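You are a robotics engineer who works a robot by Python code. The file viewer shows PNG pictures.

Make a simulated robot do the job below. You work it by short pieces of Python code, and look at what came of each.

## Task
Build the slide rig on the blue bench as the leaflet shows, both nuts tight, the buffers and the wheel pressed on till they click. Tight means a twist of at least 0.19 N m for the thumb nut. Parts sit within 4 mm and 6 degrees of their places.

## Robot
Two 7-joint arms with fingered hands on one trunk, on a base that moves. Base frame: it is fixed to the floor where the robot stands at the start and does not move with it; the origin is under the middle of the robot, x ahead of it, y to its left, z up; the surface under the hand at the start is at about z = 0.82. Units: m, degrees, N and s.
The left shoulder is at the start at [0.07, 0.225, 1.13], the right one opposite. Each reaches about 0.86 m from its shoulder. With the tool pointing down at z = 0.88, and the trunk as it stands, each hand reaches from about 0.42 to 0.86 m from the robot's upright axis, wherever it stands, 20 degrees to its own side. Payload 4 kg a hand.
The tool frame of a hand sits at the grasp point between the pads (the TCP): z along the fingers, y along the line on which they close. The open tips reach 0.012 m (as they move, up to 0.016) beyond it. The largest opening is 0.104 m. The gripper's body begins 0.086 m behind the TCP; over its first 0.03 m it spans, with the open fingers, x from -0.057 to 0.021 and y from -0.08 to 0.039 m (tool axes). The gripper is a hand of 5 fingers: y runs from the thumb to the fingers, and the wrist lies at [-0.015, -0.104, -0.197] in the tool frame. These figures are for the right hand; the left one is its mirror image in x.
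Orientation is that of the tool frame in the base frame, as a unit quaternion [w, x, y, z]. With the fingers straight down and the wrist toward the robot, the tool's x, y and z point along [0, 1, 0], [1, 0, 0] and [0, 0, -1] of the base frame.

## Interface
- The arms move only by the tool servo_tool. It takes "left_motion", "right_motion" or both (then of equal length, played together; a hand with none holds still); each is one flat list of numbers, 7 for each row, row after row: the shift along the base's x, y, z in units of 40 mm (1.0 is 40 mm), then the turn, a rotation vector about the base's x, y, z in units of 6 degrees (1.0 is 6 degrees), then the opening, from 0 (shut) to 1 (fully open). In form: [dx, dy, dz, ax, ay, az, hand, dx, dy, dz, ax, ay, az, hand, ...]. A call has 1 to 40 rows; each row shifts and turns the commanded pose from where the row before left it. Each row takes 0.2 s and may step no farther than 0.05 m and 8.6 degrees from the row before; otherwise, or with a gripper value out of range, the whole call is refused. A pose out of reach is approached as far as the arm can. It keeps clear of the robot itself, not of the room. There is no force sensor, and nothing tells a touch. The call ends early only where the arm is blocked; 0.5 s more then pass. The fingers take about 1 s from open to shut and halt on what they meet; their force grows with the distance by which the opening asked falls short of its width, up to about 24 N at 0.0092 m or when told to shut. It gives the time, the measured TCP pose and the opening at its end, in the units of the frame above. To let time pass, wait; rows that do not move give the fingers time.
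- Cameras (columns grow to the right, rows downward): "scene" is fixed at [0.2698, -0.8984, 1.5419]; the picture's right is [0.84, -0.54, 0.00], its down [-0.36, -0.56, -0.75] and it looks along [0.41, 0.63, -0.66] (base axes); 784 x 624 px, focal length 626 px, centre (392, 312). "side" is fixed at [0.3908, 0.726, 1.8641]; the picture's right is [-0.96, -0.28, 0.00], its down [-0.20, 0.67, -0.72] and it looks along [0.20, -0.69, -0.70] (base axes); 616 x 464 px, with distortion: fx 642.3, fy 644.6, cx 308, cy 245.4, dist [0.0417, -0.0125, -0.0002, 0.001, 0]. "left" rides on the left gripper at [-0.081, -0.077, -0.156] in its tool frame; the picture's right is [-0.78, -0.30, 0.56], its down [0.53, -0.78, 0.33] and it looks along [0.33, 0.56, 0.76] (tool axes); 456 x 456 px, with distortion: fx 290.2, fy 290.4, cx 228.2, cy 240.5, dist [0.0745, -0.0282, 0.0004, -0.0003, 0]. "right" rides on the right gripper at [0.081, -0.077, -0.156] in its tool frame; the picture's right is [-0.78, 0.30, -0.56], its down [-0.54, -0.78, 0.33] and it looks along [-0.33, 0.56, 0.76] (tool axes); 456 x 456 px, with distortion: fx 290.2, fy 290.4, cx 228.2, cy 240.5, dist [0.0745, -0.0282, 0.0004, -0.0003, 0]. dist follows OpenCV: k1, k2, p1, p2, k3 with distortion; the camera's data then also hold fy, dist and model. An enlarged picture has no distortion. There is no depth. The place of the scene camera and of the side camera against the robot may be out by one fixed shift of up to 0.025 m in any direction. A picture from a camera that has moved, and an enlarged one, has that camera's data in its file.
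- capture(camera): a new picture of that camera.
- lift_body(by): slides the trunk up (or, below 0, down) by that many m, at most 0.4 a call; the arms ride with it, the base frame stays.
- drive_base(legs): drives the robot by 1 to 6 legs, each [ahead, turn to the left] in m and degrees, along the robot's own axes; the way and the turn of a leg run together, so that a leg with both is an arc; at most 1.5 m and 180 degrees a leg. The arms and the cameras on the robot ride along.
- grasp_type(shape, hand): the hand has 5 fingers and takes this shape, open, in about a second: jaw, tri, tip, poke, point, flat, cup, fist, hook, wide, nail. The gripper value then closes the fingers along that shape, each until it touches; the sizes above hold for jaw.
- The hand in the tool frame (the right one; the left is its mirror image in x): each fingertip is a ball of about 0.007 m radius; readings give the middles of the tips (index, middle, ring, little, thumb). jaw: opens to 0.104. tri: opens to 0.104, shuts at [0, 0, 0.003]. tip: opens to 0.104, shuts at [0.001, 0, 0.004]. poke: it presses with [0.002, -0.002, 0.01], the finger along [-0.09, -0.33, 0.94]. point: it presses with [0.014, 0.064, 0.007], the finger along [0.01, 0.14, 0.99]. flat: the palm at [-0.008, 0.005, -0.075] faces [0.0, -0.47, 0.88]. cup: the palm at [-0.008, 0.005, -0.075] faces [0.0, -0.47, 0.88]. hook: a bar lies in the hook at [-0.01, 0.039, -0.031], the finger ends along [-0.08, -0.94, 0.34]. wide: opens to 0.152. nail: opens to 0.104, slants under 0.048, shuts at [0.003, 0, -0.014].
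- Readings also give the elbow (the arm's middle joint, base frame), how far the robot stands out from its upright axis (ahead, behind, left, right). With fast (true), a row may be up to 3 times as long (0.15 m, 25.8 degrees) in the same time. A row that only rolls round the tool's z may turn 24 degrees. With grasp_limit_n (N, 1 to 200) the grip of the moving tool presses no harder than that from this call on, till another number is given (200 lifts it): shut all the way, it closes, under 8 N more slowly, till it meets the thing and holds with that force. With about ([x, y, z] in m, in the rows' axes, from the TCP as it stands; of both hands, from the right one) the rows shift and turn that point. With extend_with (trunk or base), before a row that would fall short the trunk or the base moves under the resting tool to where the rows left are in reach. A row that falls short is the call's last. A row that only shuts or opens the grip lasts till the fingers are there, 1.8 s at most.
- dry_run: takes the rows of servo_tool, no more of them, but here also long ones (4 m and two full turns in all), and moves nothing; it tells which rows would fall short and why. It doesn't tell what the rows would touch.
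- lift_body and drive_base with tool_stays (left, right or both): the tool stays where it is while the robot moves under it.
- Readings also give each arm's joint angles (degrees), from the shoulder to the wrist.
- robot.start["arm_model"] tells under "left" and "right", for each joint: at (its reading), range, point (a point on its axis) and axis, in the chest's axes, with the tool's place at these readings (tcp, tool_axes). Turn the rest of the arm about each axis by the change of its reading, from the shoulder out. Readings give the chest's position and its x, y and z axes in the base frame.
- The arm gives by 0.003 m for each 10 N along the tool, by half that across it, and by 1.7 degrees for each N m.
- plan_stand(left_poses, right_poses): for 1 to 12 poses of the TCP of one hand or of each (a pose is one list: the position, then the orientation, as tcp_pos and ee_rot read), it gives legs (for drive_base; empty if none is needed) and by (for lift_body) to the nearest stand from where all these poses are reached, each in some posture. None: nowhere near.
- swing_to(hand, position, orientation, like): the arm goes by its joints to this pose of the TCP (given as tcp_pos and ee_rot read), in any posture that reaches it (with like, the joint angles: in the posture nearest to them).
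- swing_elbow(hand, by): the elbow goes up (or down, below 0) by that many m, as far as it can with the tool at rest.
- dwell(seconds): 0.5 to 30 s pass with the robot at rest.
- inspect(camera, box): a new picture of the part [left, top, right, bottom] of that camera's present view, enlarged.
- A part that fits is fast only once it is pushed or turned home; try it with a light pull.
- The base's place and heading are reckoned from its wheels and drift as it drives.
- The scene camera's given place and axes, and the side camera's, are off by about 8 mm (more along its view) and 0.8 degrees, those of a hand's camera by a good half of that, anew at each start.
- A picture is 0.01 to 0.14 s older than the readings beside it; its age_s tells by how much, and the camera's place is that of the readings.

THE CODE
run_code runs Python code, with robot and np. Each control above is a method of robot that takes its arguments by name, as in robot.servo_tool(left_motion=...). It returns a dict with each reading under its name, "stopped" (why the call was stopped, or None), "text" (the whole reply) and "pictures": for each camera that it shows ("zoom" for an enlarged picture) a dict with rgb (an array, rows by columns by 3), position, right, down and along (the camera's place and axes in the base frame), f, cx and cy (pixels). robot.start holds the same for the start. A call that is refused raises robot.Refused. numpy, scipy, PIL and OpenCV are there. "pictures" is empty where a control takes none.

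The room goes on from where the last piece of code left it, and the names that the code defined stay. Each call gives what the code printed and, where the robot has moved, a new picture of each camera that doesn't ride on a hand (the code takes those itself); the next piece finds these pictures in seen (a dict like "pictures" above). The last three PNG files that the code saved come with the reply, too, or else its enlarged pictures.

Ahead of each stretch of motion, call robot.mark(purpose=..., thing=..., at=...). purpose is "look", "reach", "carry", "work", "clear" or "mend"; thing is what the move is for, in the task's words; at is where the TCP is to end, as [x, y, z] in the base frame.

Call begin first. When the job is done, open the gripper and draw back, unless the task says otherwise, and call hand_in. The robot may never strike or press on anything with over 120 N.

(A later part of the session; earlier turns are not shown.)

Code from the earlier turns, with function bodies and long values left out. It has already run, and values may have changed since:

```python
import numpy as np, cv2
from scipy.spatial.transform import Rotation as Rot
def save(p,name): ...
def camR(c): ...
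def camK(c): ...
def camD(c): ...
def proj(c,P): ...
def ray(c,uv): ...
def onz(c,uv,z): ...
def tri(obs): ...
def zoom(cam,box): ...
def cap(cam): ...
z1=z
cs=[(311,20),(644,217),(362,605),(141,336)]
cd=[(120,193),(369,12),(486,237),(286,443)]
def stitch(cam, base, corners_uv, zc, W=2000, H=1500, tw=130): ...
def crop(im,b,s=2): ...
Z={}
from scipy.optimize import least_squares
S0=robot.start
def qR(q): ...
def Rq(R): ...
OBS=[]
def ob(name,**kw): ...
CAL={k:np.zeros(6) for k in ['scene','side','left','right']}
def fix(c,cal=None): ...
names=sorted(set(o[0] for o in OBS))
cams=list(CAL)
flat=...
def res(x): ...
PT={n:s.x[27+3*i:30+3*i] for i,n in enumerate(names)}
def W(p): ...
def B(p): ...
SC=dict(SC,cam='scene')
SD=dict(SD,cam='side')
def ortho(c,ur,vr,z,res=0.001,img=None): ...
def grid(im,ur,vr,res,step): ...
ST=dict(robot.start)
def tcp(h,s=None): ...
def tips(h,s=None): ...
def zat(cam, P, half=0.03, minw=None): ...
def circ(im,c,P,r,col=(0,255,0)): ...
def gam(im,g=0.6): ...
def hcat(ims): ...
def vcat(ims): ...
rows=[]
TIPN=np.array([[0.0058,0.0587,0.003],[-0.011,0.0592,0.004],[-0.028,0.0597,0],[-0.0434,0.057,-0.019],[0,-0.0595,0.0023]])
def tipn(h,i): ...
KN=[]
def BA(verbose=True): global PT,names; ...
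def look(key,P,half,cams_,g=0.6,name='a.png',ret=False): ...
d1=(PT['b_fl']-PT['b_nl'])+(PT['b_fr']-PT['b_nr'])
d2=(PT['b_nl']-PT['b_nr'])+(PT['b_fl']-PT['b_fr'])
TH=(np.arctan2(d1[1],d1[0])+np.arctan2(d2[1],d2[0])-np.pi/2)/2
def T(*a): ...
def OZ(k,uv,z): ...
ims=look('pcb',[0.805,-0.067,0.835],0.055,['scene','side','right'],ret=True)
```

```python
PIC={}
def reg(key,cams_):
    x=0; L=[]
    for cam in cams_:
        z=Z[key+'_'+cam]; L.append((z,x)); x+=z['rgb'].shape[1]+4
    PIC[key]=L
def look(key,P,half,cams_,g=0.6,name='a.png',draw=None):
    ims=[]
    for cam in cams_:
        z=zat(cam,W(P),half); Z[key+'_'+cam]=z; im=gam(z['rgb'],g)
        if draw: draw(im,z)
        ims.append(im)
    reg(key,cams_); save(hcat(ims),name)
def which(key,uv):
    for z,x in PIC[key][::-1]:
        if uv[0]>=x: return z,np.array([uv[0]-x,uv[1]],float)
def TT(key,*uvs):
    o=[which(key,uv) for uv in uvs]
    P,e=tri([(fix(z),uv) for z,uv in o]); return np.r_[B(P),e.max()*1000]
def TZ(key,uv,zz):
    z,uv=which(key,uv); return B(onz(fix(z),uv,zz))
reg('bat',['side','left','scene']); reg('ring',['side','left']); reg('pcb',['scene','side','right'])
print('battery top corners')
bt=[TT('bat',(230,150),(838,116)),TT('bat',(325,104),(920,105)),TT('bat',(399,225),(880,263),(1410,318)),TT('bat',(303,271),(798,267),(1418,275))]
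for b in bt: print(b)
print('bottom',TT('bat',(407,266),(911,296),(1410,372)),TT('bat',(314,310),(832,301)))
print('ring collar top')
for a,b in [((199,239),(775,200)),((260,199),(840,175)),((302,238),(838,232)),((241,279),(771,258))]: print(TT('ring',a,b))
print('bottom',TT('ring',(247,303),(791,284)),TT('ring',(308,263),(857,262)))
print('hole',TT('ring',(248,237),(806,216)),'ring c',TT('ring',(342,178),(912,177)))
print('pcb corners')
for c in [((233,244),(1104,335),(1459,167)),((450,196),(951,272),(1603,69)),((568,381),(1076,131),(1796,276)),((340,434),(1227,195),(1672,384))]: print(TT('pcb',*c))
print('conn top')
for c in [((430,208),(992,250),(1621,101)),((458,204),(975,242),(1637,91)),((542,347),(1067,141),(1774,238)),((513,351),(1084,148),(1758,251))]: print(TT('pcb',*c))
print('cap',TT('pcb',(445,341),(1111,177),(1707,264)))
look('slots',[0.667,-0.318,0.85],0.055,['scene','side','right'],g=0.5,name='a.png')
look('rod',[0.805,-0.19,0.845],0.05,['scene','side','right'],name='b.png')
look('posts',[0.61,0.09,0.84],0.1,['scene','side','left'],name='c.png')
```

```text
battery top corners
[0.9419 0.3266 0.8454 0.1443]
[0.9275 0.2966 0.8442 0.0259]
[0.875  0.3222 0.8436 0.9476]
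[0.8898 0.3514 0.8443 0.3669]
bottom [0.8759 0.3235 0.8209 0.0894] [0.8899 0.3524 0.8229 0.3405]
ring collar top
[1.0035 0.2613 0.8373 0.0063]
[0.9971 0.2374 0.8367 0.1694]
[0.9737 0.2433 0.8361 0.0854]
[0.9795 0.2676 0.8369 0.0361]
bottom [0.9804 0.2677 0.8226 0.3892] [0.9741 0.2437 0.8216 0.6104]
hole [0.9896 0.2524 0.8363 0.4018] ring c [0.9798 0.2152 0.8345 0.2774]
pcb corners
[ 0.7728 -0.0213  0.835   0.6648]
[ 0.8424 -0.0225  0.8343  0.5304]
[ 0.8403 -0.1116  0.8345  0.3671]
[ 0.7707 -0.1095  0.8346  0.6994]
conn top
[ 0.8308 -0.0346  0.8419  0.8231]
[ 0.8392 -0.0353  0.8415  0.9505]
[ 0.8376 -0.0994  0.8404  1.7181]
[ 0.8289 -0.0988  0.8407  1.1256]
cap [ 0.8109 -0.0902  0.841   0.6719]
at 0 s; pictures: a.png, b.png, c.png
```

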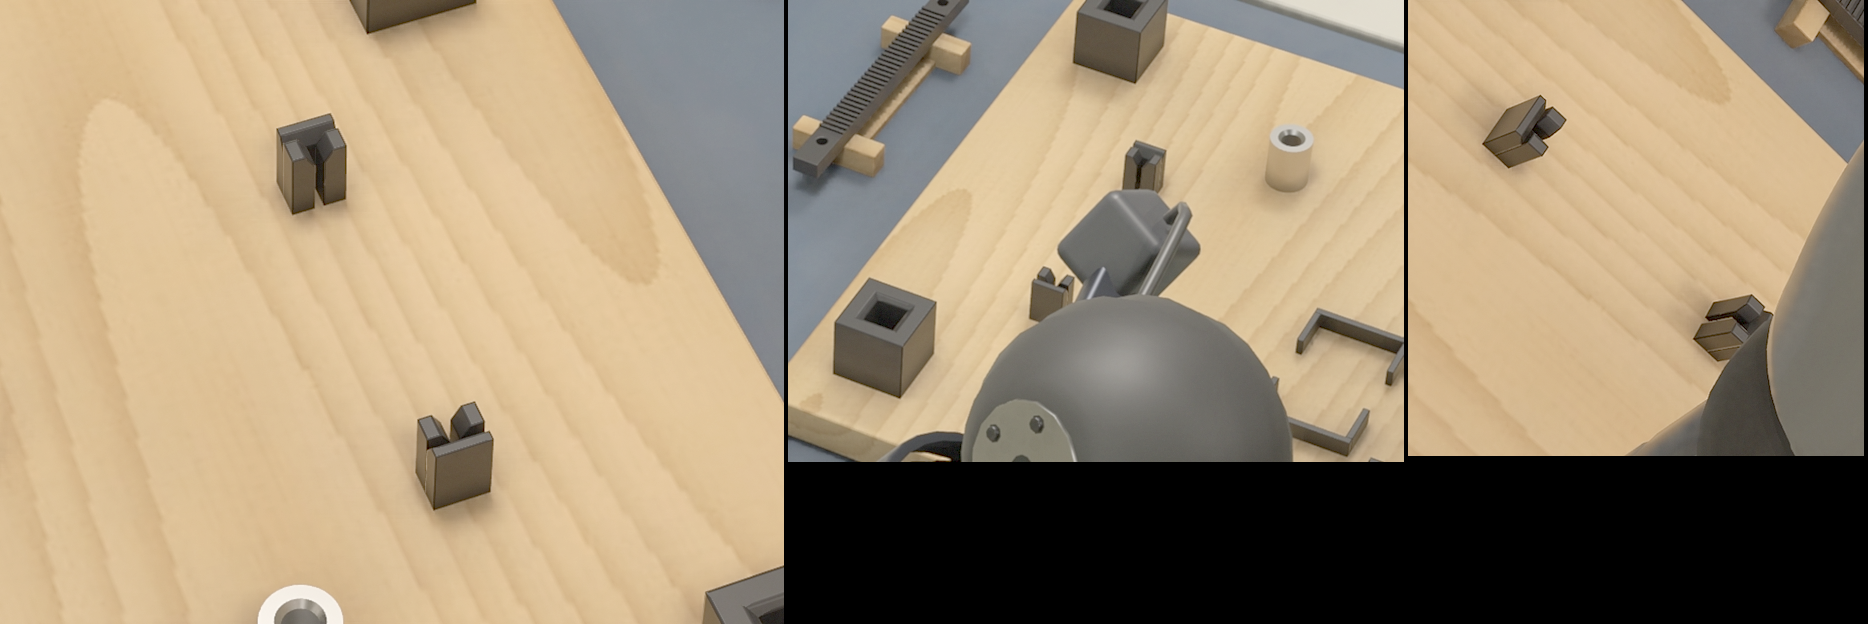

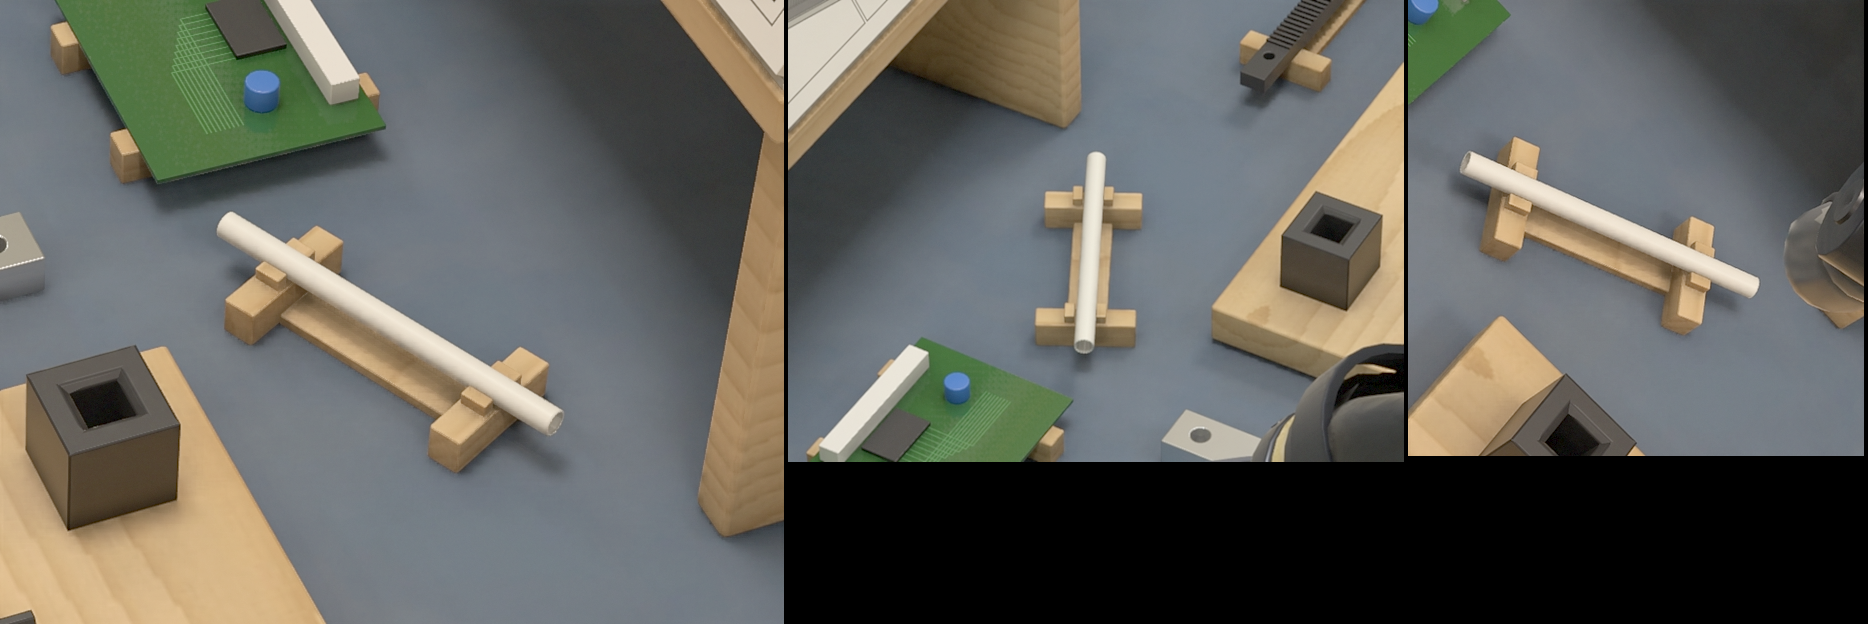

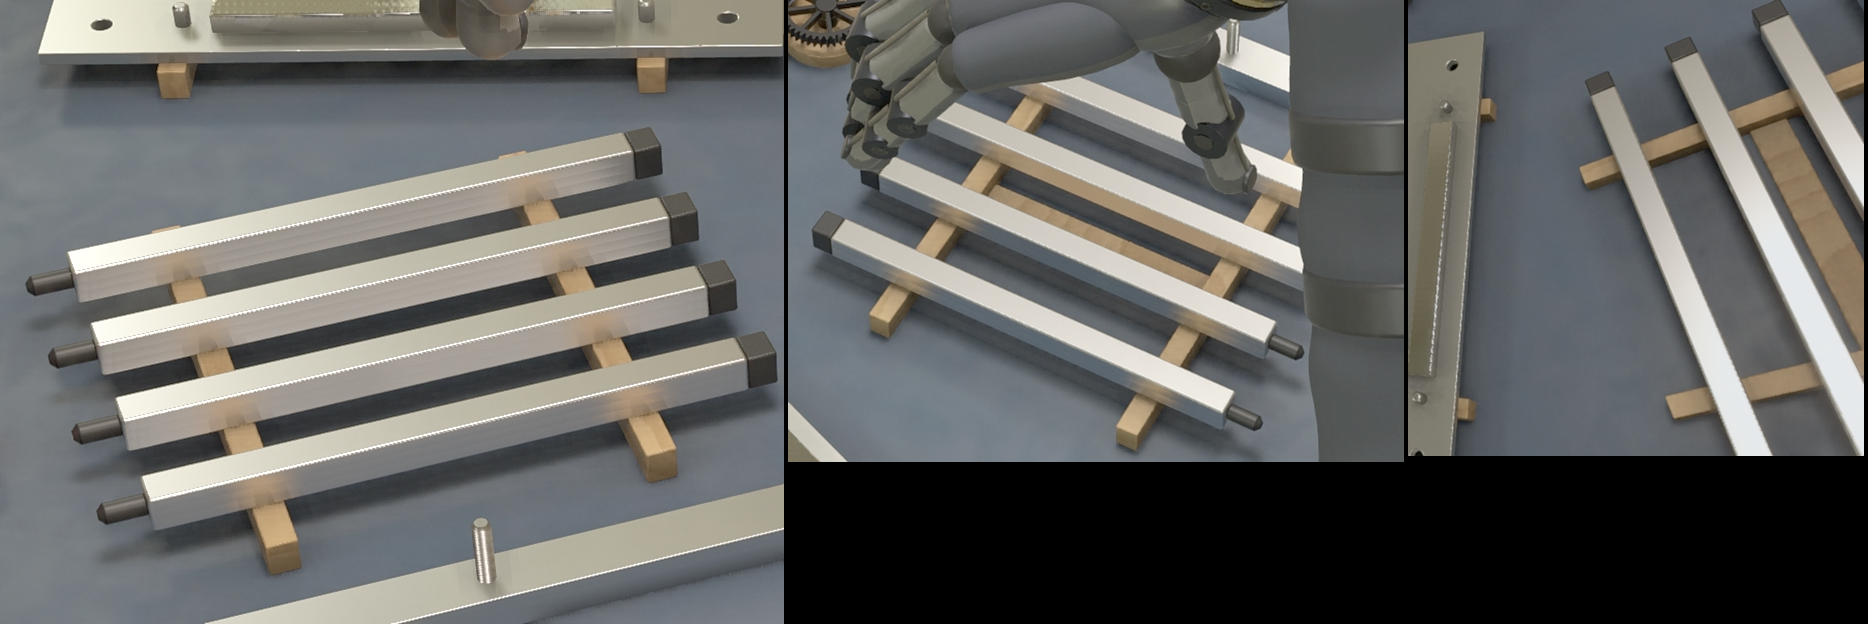

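```python
ZB=0.8397; Z0=0.8217
print('slot L bottom',TZ('slots',(293,212),ZB),TZ('slots',(314,208),ZB),TZ('slots',(325,204),ZB),TZ('slots',(346,199),ZB))
print('slot R bottom',TZ('slots',(436,507),ZB),TZ('slots',(490,492),ZB))
print('slot L top outer', TT('slots',(277,128),(1541,96)), TT('slots',(333,116),(1546,101)))
print('slot R top outer', TT('slots',(436,452),(1166,150)), TT('slots',(492,437),(1134,142)))
for uv in [(277,128),(333,116),(436,452),(492,437),(418,420),(476,403)]: print(TZ('slots',uv,0.858))
print('rod',TT('rod',(224,223),(1084,346),(1467,164)),TT('rod',(556,421),(1097,158),(1753,288)))
print('socket FL')
for a,b in [((27,372),(1349,247)),((136,350),(1283,231)),((179,426),(1318,194)),((63,451),(1382,208))]: print(TT('rod',a,b))
print('post1 tip',TT('posts',(27,286),(1260,423)),'post2 tip',TT('posts',(49,357),(1302,352)))
print('post1 top corners near',TT('posts',(69,252),(1223,412)),TT('posts',(76,274),(1235,391)))
print('post1 foot top',TT('posts',(654,128),(814,229),(1585,78)),TT('posts',(661,148),(828,211),(1608,72)))
zt=0.846
for uvs in [[(69,252),(76,274),(654,128),(661,148)],[(92,322),(100,345),(689,193),(697,213)],[(117,398),(124,421),(727,261),(736,282)],[(143,477),(151,502),(767,333),(777,355)]]:
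    print([TZ('posts',u,zt)[:2] for u in uvs])
print('stand leg',TT('rod',(725,535),(1068,127)))
print('stud1',TT('posts',(481,523),(1232,22)),TZ('posts',(487,579),0.8337))
look('motor',[0.925,-0.37,0.84],0.03,['scene','side'],g=0.5,name='a.png')
look('carr',[0.98,-0.46,0.835],0.03,['scene','side'],name='b.png')
look('rack',[0.795,-0.38,0.835],0.06,['scene','side'],g=0.5,name='c.png')
```

```text
slot L bottom [ 0.659  -0.2748  0.8397] [ 0.6642 -0.2755  0.8397] [ 0.6672 -0.2753  0.8397] [ 0.6725 -0.2756  0.8397]
slot R bottom [ 0.6593 -0.3652  0.8397] [ 0.6723 -0.3658  0.8397]
slot L top outer [ 0.6633 -0.2654  0.8648  6.0402] [ 0.6717 -0.2679  0.8621  0.1796]
slot R top outer [ 0.6584 -0.3657  0.8616  0.0536] [ 0.6723 -0.3655  0.8603  0.2932]
[ 0.6592 -0.2633  0.858 ]
[ 0.6732 -0.2646  0.858 ]
[ 0.6595 -0.3634  0.858 ]
[ 0.6727 -0.3641  0.858 ]
[ 0.659 -0.354  0.858]
[ 0.673  -0.3543  0.858 ]
rod [ 0.7799 -0.136   0.8373  0.5929] [ 0.8309 -0.2358  0.8374  0.47  ]
socket FL
[ 0.6967 -0.2016  0.873   1.2375]
[ 0.7261 -0.2012  0.8694  0.5654]
[ 0.7256 -0.2288  0.8682  0.3473]
[ 0.6958 -0.2291  0.872   1.4019]
post1 tip [0.5025 0.1453 0.8401 0.4058] post2 tip [0.5025 0.1053 0.8407 0.3382]
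post1 top corners near [0.5175 0.1511 0.8455 0.2126] [0.5177 0.1392 0.8451 0.0253]
post1 foot top [0.7174 0.1517 0.8451 1.1629] [0.7165 0.1404 0.8446 0.3663]
[array([0.5176, 0.1506]), array([0.5176, 0.138 ]), array([0.7174, 0.1503]), array([0.7161, 0.1383])]
[array([0.5178, 0.1112]), array([0.518 , 0.0987]), array([0.7172, 0.1105]), array([0.7162, 0.0989])]
[array([0.5179, 0.0706]), array([0.5178, 0.0588]), array([0.7174, 0.0706]), array([0.7166, 0.059 ])]
[array([0.5181, 0.0305]), array([0.5181, 0.0182]), array([0.7176, 0.0304]), array([0.717 , 0.0187])]
stand leg [ 0.8652 -0.2699  0.815   0.6527]
stud1 [ 0.6066 -0.0354  0.8545  0.1309] [ 0.6061 -0.0372  0.8337]
at 0 s; pictures: a.png, b.png, c.png
```

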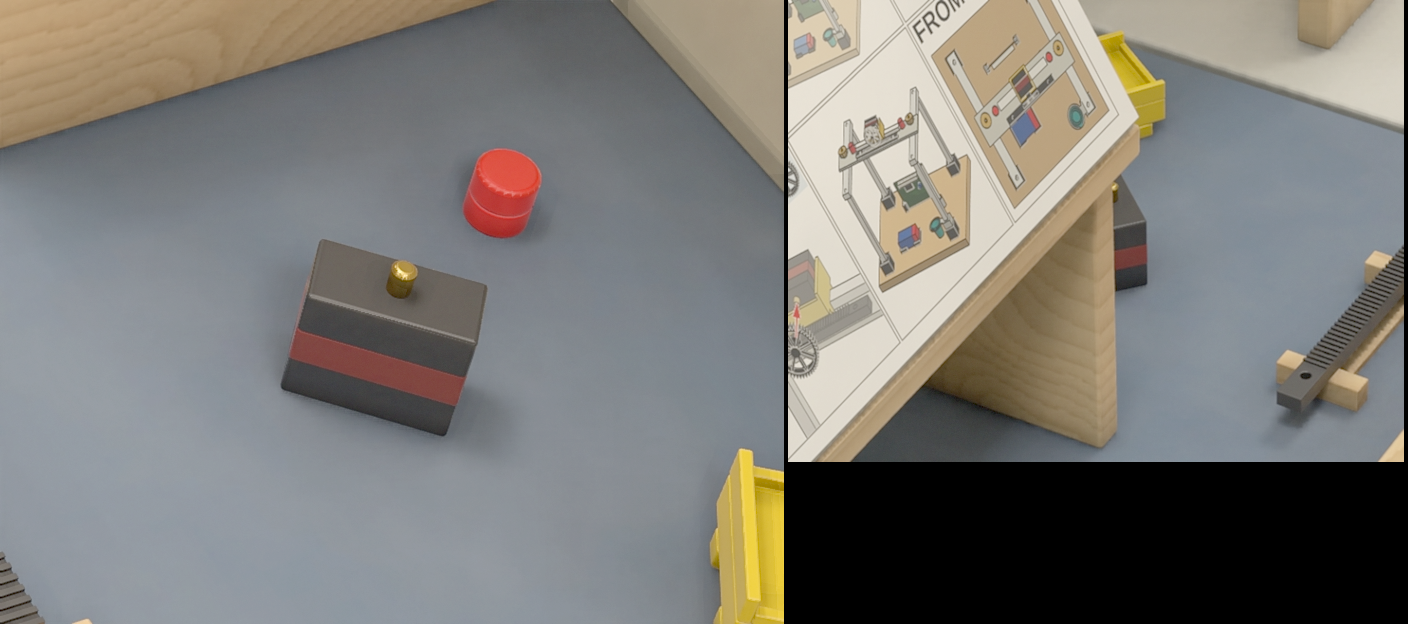

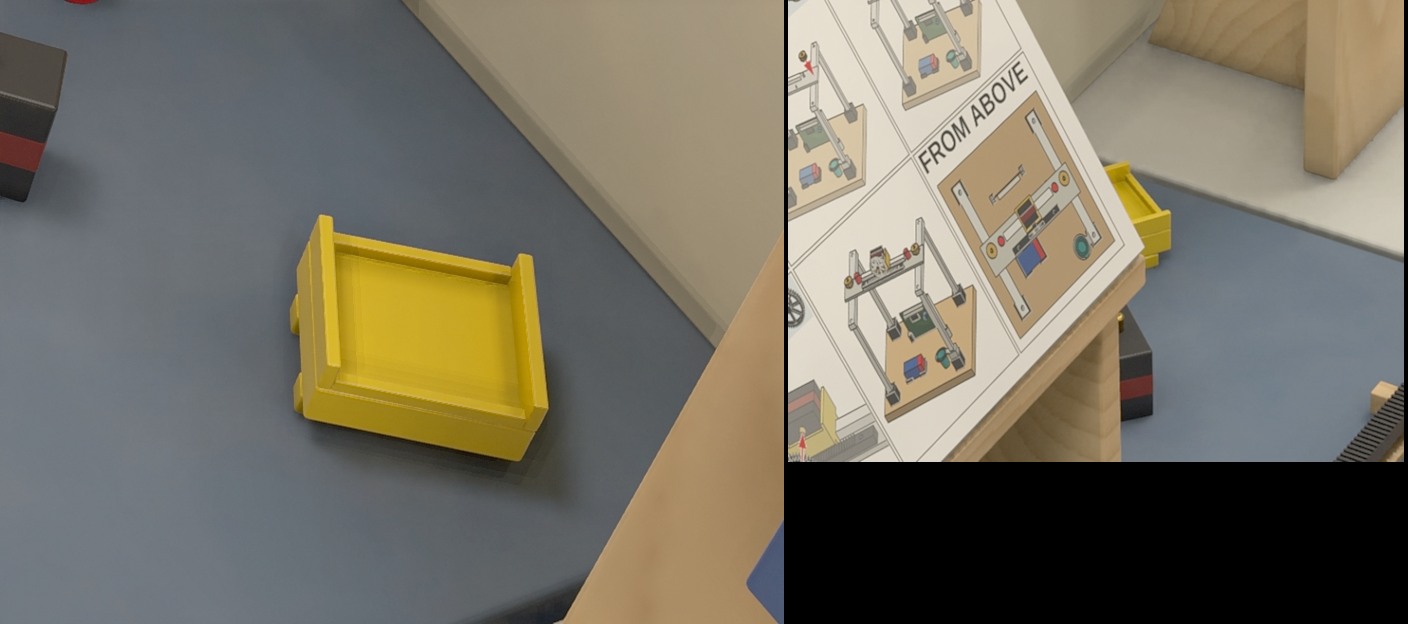

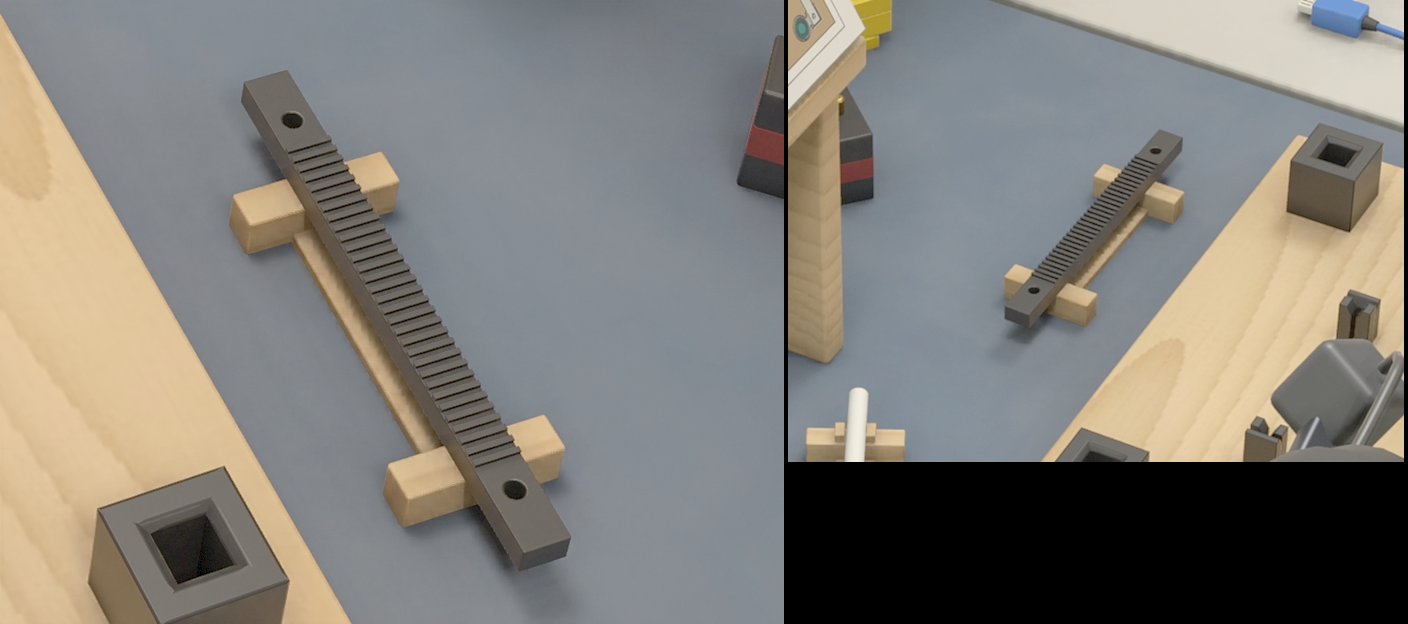

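```python
print('motor bottom',TZ('motor',(283,389),Z0),TZ('motor',(446,434),Z0),TT('motor',(446,434),(1147,284)))
print('motor top',TT('motor',(475,343),(1144,222)),'shaft tip',TT('motor',(404,270),(1112,186)))
for uv in [(308,296),(475,343),(487,285),(321,240),(401,287)]: print(TZ('motor',uv,0.8577))
print('buffer2',TZ('motor',(499,207),Z0),TZ('motor',(507,173),Z0+0.018))
print('carr',TT('carr',(547,406),(1170,211)),TT('carr',(532,255),(1129,163)))
for uv in [(319,216),(332,217),(339,377),(324,376),(532,255),(547,406)]: print(TZ('carr',uv,0.8535))
print('rack holes',TT('rack',(292,120),(1034,290)),TT('rack',(515,489),(1155,151)))
print('rack corners',[TZ('rack',uv,0.8406) for uv in [(244,82),(288,71),(570,538),(523,552)]])
print('socket FR',TT('rack',(225,468),(1292,157)),TT('rack',(288,580),(1323,126)),TT('rack',(99,509),(1353,168)))
print('sock NR',[B(onz(fix(Z['s4']),uv,0.8693)) for uv in [(195,468),(254,449),(269,499),(208,519)]])
print('sock NR side',[B(onz(fix(Z['d3']),uv,0.8693)) for uv in [(511,129),(551,142),(540,165),(499,153)]])
print('buffer1',B(onz(fix(Z['s1']),(47,410),Z0+0.018)),B(onz(fix(Z['s1']),(51,438),Z0)))
z=zoom('scene',[0,330,370,624]); z['cam']='scene'; Z['base_scene']=z
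z2=zoom('side',[380,130,616,464]); z2['cam']='side'; Z['base_side']=z2; reg('base',['scene','side'])
save(hcat([gam(z['rgb']),gam(z2['rgb'])]),'a.png')
z=zoom('scene',[390,130,660,400]); z['cam']='scene'; Z['stand_scene']=z
z2=zoom('side',[20,130,330,400]); z2['cam']='side'; Z['stand_side']=z2; reg('stand',['scene','side'])
save(hcat([gam(z['rgb']),gam(z2['rgb'])]),'b.png')
```

```text
motor bottom [ 0.8991 -0.3689  0.8217] [ 0.9285 -0.3945  0.8217] [ 0.922  -0.3907  0.8084 12.7476]
motor top [ 0.9222 -0.3903  0.8432 12.09  ] shaft tip [ 0.9193 -0.3746  0.8641  0.2155]
[ 0.898  -0.3692  0.8577]
[ 0.9269 -0.3952  0.8577]
[ 0.9399 -0.3814  0.8577]
[ 0.9105 -0.3554  0.8577]
[ 0.9203 -0.3746  0.8577]
buffer2 [ 0.9831 -0.3382  0.8217] [ 0.9786 -0.3412  0.8397]
carr [ 0.9745 -0.4982  0.8384 15.7382] [ 0.9804 -0.4785  0.8706 10.3002]
[ 0.9685 -0.4407  0.8535]
[ 0.9711 -0.442   0.8535]
[ 0.9446 -0.4787  0.8535]
[ 0.9417 -0.4774  0.8535]
[ 1.0071 -0.467   0.8535]
[ 0.9827 -0.5013  0.8535]
rack holes [ 0.797  -0.3254  0.8408  0.0356] [ 0.7948 -0.4353  0.8405  0.0761]
rack corners [array([ 0.7917, -0.3105,  0.8406]), array([ 0.8034, -0.3113,  0.8406]), array([ 0.7997, -0.4506,  0.8406]), array([ 0.7883, -0.45  ,  0.8406])]
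socket FR [ 0.7258 -0.4246  0.8699  0.1574] [ 0.7252 -0.453   0.8683  0.8957] [ 0.6968 -0.4257  0.8731  1.6856]
sock NR [array([ 0.4835, -0.4236,  0.8693]), array([ 0.5133, -0.4241,  0.8693]), array([ 0.5129, -0.4519,  0.8693]), array([ 0.4829, -0.4514,  0.8693])]
sock NR side [array([ 0.5148, -0.452 ,  0.8693]), array([ 0.4847, -0.4519,  0.8693]), array([ 0.4832, -0.4238,  0.8693]), array([ 0.5131, -0.4224,  0.8693])]
buffer1 [0.4715 0.0874 0.8397] [0.4704 0.0894 0.8217]
at 0 s; pictures: a.png, b.png
```

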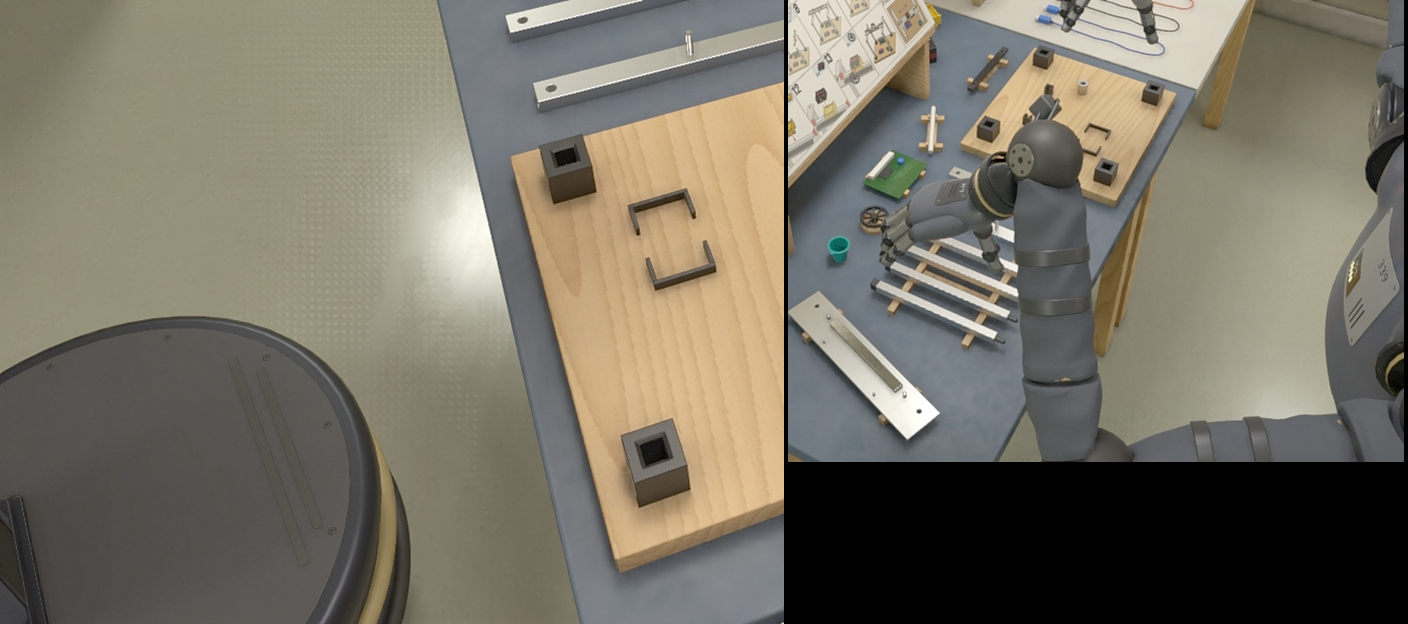

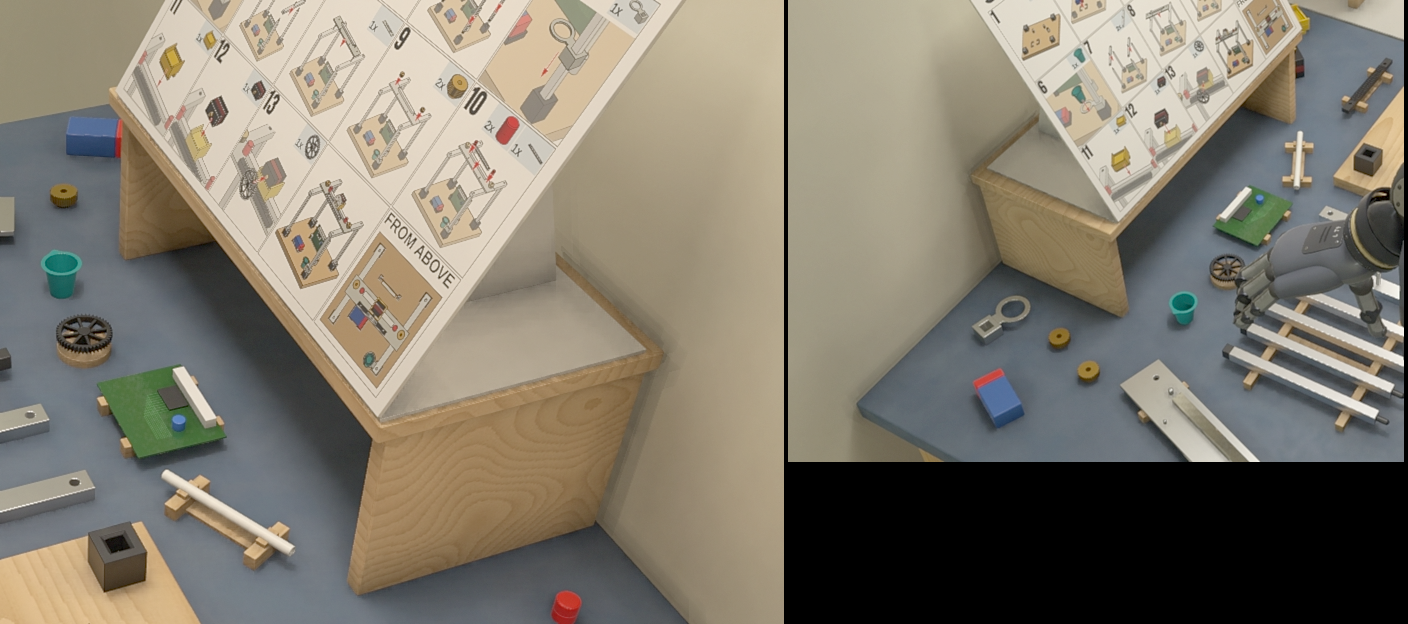

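```python
print('shelf FL top',TT('stand',(110,92),(1114,224)),'FR top',TT('stand',(378,420),(1303,40)))
print('shelf BR',TZ('stand',(663,350),0.97),'BL',TZ('stand',(973,178),0.97))
print('legs',TZ('stand',(362,594),Z0),TZ('stand',(348,575),Z0),TZ('stand',(594,523),Z0),TZ('stand',(1122,316),Z0),TZ('stand',(1130,308),Z0),TZ('stand',(1001,262),Z0))
print('bench corner',TZ('stand',(860,405),Z0))
print('leaflet',[B(tri([(fix(dict(z1,cam='scene')),a),(fix(dict(zoom('side',[90,20,310,270]),cam='side')),b)])[0]) for a,b in zip(cs,cd)])
print('bench legs floor',TZ('base',(1103,355),0),TZ('base',(1122,320),0),TZ('base',(1212,128),0))
for zz in [0.2,0.25,0.3,0.35]: print(zz,[onz(fix(Z['base_scene']),uv,zz).round(3)[:2] for uv in [(0,372),(190,317),(330,385),(380,490),(345,624),(20,497)]])
c=fix(SC)
print('fixture',B(onz(c,(660,540),Z0)),B(onz(c,(717,623),Z0)), B(onz(fix(SD),(325,134),Z0)),B(onz(fix(SD),(365,103),Z0)),B(onz(fix(SD),(297,112),Z0)))
print('left leg',B(onz(fix(SD),(140,464),0.3)))
save(gam(zoom('side',[280,0,616,250])['rgb']),'a.png')
```

```text
shelf FL top [0.8504 0.148  0.9851 2.7316] FR top [ 0.8494 -0.2723  0.9757  5.6194]
shelf BR [ 1.0672 -0.2685  0.97  ] BL [1.0579 0.1546 0.97  ]
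legs [ 0.8652 -0.2752  0.8217] [ 0.8647 -0.2566  0.8217] [ 1.0522 -0.2742  0.8217] [0.8642 0.1521 0.8217] [0.863  0.1369 0.8217] [1.0542 0.1538 0.8217]
bench corner [1.0501 0.4033 0.8217]
leaflet [array([1.0001, 0.143 , 1.2466]), array([ 0.9999, -0.277 ,  1.2471]), array([ 0.8498, -0.2761,  0.9841]), array([0.8526, 0.1408, 0.982 ])]
bench legs floor [ 0.4935 -0.462   0.    ] [ 0.4899 -0.5821  0.    ] [ 0.5035 -1.396   0.    ]
0.2 [array([-0.064,  0.307]), array([0.135, 0.265]), array([0.246, 0.088]), array([ 0.252, -0.064]), array([ 0.177, -0.179]), array([-0.069,  0.135])]
0.25 [array([-0.051,  0.263]), array([0.14 , 0.223]), array([0.247, 0.051]), array([ 0.252, -0.094]), array([ 0.181, -0.205]), array([-0.056,  0.097])]
0.3 [array([-0.039,  0.219]), array([0.145, 0.18 ]), array([0.247, 0.015]), array([ 0.253, -0.125]), array([ 0.184, -0.232]), array([-0.044,  0.059])]
0.35 [array([-0.026,  0.174]), array([0.15 , 0.137]), array([ 0.248, -0.021]), array([ 0.254, -0.156]), array([ 0.188, -0.258]), array([-0.031,  0.021])]
fixture [ 0.9134 -0.5657  0.8217] [ 0.9077 -0.6711  0.8217] [ 0.92   -0.5692  0.8217] [ 0.8883 -0.7701  0.8217] [ 1.0451 -0.629   0.8217]
left leg [0.9967 0.3022 0.3   ]
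at 0 s; pictures: a.png
```

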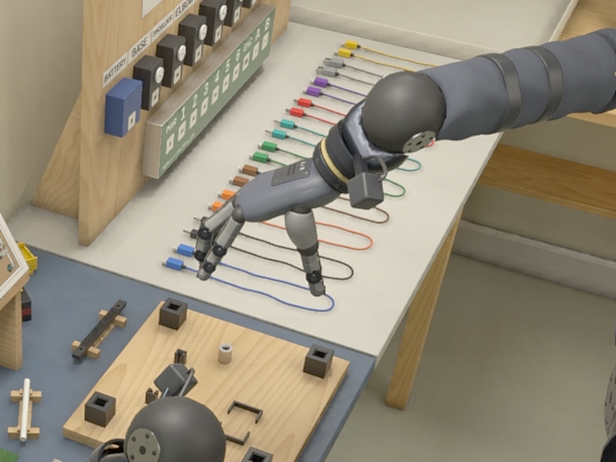

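```python
AM=robot.start['arm_model']
def rodr(a,t):
    a=np.array(a)/np.linalg.norm(a); K=np.array([[0,-a[2],a[1]],[a[2],0,-a[0]],[-a[1],a[0],0]])
    return np.eye(3)+np.sin(t)*K+(1-np.cos(t))*K@K
class Arm:
    def __init__(s,h):
        m=AM[h]; s.h=h; s.q0=np.radians(m['at']); s.lim=np.radians(m['range']); s.p=np.array(m['point']); s.a=np.array(m['axis']); s.a/=np.linalg.norm(s.a,axis=1)[:,None]
        s.t=np.array(m['tcp']); R=np.array(m['tool_axes']).T; u,_,vt=np.linalg.svd(R); s.R=u@vt
        s.K=[np.array([[0,-a[2],a[1]],[a[2],0,-a[0]],[-a[1],a[0],0]]) for a in s.a]; s.K2=[k@k for k in s.K]
    def fk(s,q):
        R=np.eye(3); t=np.zeros(3); P=[];A=[]
        for i in range(7):
            P.append(R@s.p[i]+t); A.append(R@s.a[i])
            d=q[i]-s.q0[i]; Ri=np.eye(3)+np.sin(d)*s.K[i]+(1-np.cos(d))*s.K2[i]
            t=t+R@(s.p[i]-Ri@s.p[i]); R=R@Ri
        return R@s.t+t,R@s.R,np.array(P),np.array(A)
    def ik(s,p,R,q,it=40,margin=np.radians(1)):
        q=q.copy(); lo=s.lim[:,0]+margin; hi=s.lim[:,1]-margin
        for _ in range(it):
            t,Rc,P,A=s.fk(q); e=np.r_[p-t,0.2*Rot.from_matrix(R@Rc.T).as_rotvec()]
            if np.linalg.norm(e)<2e-4: return q,True
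            J=np.r_[np.cross(A,t-P).T,0.2*A.T]; w=np.ones(7)
            for k in range(3):
                Jw=J*w; dq=w*(Jw.T@np.linalg.solve(Jw@Jw.T+1e-4*np.eye(6),e))
                bad=((q<=lo+1e-6)&(dq<0))|((q>=hi-1e-6)&(dq>0))
                if not bad.any(): break
                w[bad]=0
            dq*=min(1,0.4/(abs(dq).max()+1e-9)); q=np.clip(q+dq,lo,hi)
        return q,False
ARM={h:Arm(h) for h in ['left','right']}
def handsph(h,w=0.104):
    # spheres in the tool frame (x,y,z,r); w opening
    S=[]; o=w/2+0.007
    def seg(a,b,ra,rb,n):
        for t in np.linspace(0,1,n): S.append(list(np.array(a)*(1-t)+np.array(b)*t)+[ra*(1-t)+rb*t])
    k=w/0.104
    for x,zt,zk in [(0.006,0.003,-0.082),(-0.011,0.004,-0.082),(-0.028,0,-0.084),(-0.043,-0.016,-0.088)]:
        m=(x,0.026,zk); pip=(x,0.036+0.02*k,zk+0.043-0.008*k); tp=(x,o,zt)
        seg(m,pip,0.011,0.0095,4); seg(pip,tp,0.0095,0.007,5)
    seg((0,-0.04,-0.105),(0,-0.036-0.02*k,-0.055),0.018,0.012,4); seg((0,-0.036-0.02*k,-0.055),(0,-o,0.002),0.012,0.007,6)
    for x in [0.002,-0.018,-0.038]: seg((x*0.7-0.004,-0.045,-0.122),(x,0.018,-0.088),0.022,0.017,5)
    seg((-0.015,-0.104,-0.197),(-0.015,-0.072,-0.154),0.043,0.043,3)
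    seg((0.085,-0.084,-0.166),(0.04,-0.08,-0.16),0.026,0.012,3)
    S=np.array(S)
    if h=='left': S[:,0]*=-1
    return S
def armsph(h,q):
    t,R,P,A=ARM[h].fk(q); sh=P[1]; el=P[3]; wr=P[5]
    return np.array([list(sh*(1-a)+el*a)+[0.05] for a in np.linspace(0.2,1,7)]+[list(el*(1-a)+wr*a)+[0.046-0.006*a] for a in np.linspace(0.12,0.9,8)])
ims=[]
for cam,P in [('scene',[0.42,-0.3,1.22]),('side',[0.42,-0.3,1.22]),('side',[0.5,0.15,1.15])]:
    z=zat(cam,P,0.18); im=gam(z['rgb'])
    for h in ['left','right']:
        p,R=tcp(h)
        for s_ in handsph(h): circ(im,z,p+R@s_[:3],s_[3])
        for s_ in armsph(h,np.radians(ST[h+'_joint angles'])): circ(im,z,np.array(ST['chest position'])+s_[:3],s_[3],(255,255,0))
    ims.append(im)
save(hcat(ims),'a.png')
r=robot.dry_run(right_motion=[3,0,-3,0,0,0,1, 5,0,0,0,0,0,1, 5,0,0,0,0,0,1]); print(r)
r=robot.dry_run(right_motion=[3,0,-3,0,0,0,1]); print(r)
```

```text
{'stopped': None, 'text': 'right hand would fall short: row 2, 3 (row 2: joint 1, 2 at its end (1 is at the shoulder); short by 0.05 m and 0.0 degrees; no clear posture reaches the last pose from here; it does with the base 0.3 m ahead and 0.0 to the left; with extend_with the robot looks for a place from which the rows are in reach)\nright fingertips at the last pose, as now bent (base frame): [[1.049, -0.292, 1.016], [1.05, -0.309, 1.015], [1.05, -0.326, 1.019], [1.048, -0.341, 1.038], [0.932, -0.298, 1.017]]', 'right hand would fall short': 'row 2, 3 (row 2: joint 1, 2 at its end (1 is at the shoulder); short by 0.05 m and 0.0 degrees; no clear posture reaches the last pose from here; it does with the base 0.3 m ahead and 0.0 to the left; with extend_with the robot looks for a place from which the rows are in reach)', 'right fingertips at the last pose, as now bent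 (base frame)': [[1.049, -0.292, 1.016], [1.05, -0.309, 1.015], [1.05, -0.326, 1.019], [1.048, -0.341, 1.038], [0.932, -0.298, 1.017]], 'pictures': {}}
{'stopped': None, 'text': 'every row is in reach\nright fingertips at the last pose, as now bent (base frame): [[0.649, -0.292, 1.016], [0.65, -0.309, 1.015], [0.65, -0.326, 1.019], [0.648, -0.341, 1.038], [0.532, -0.298, 1.017]]', 'every row is in reach': '', 'right fingertips at the last pose, as now bent (base frame)': [[0.649, -0.292, 1.016], [0.65, -0.309, 1.015], [0.65, -0.326, 1.019], [0.648, -0.341, 1.038], [0.532, -0.298, 1.017]], 'pictures': {}}
at 0 s; pictures: scene, side
```

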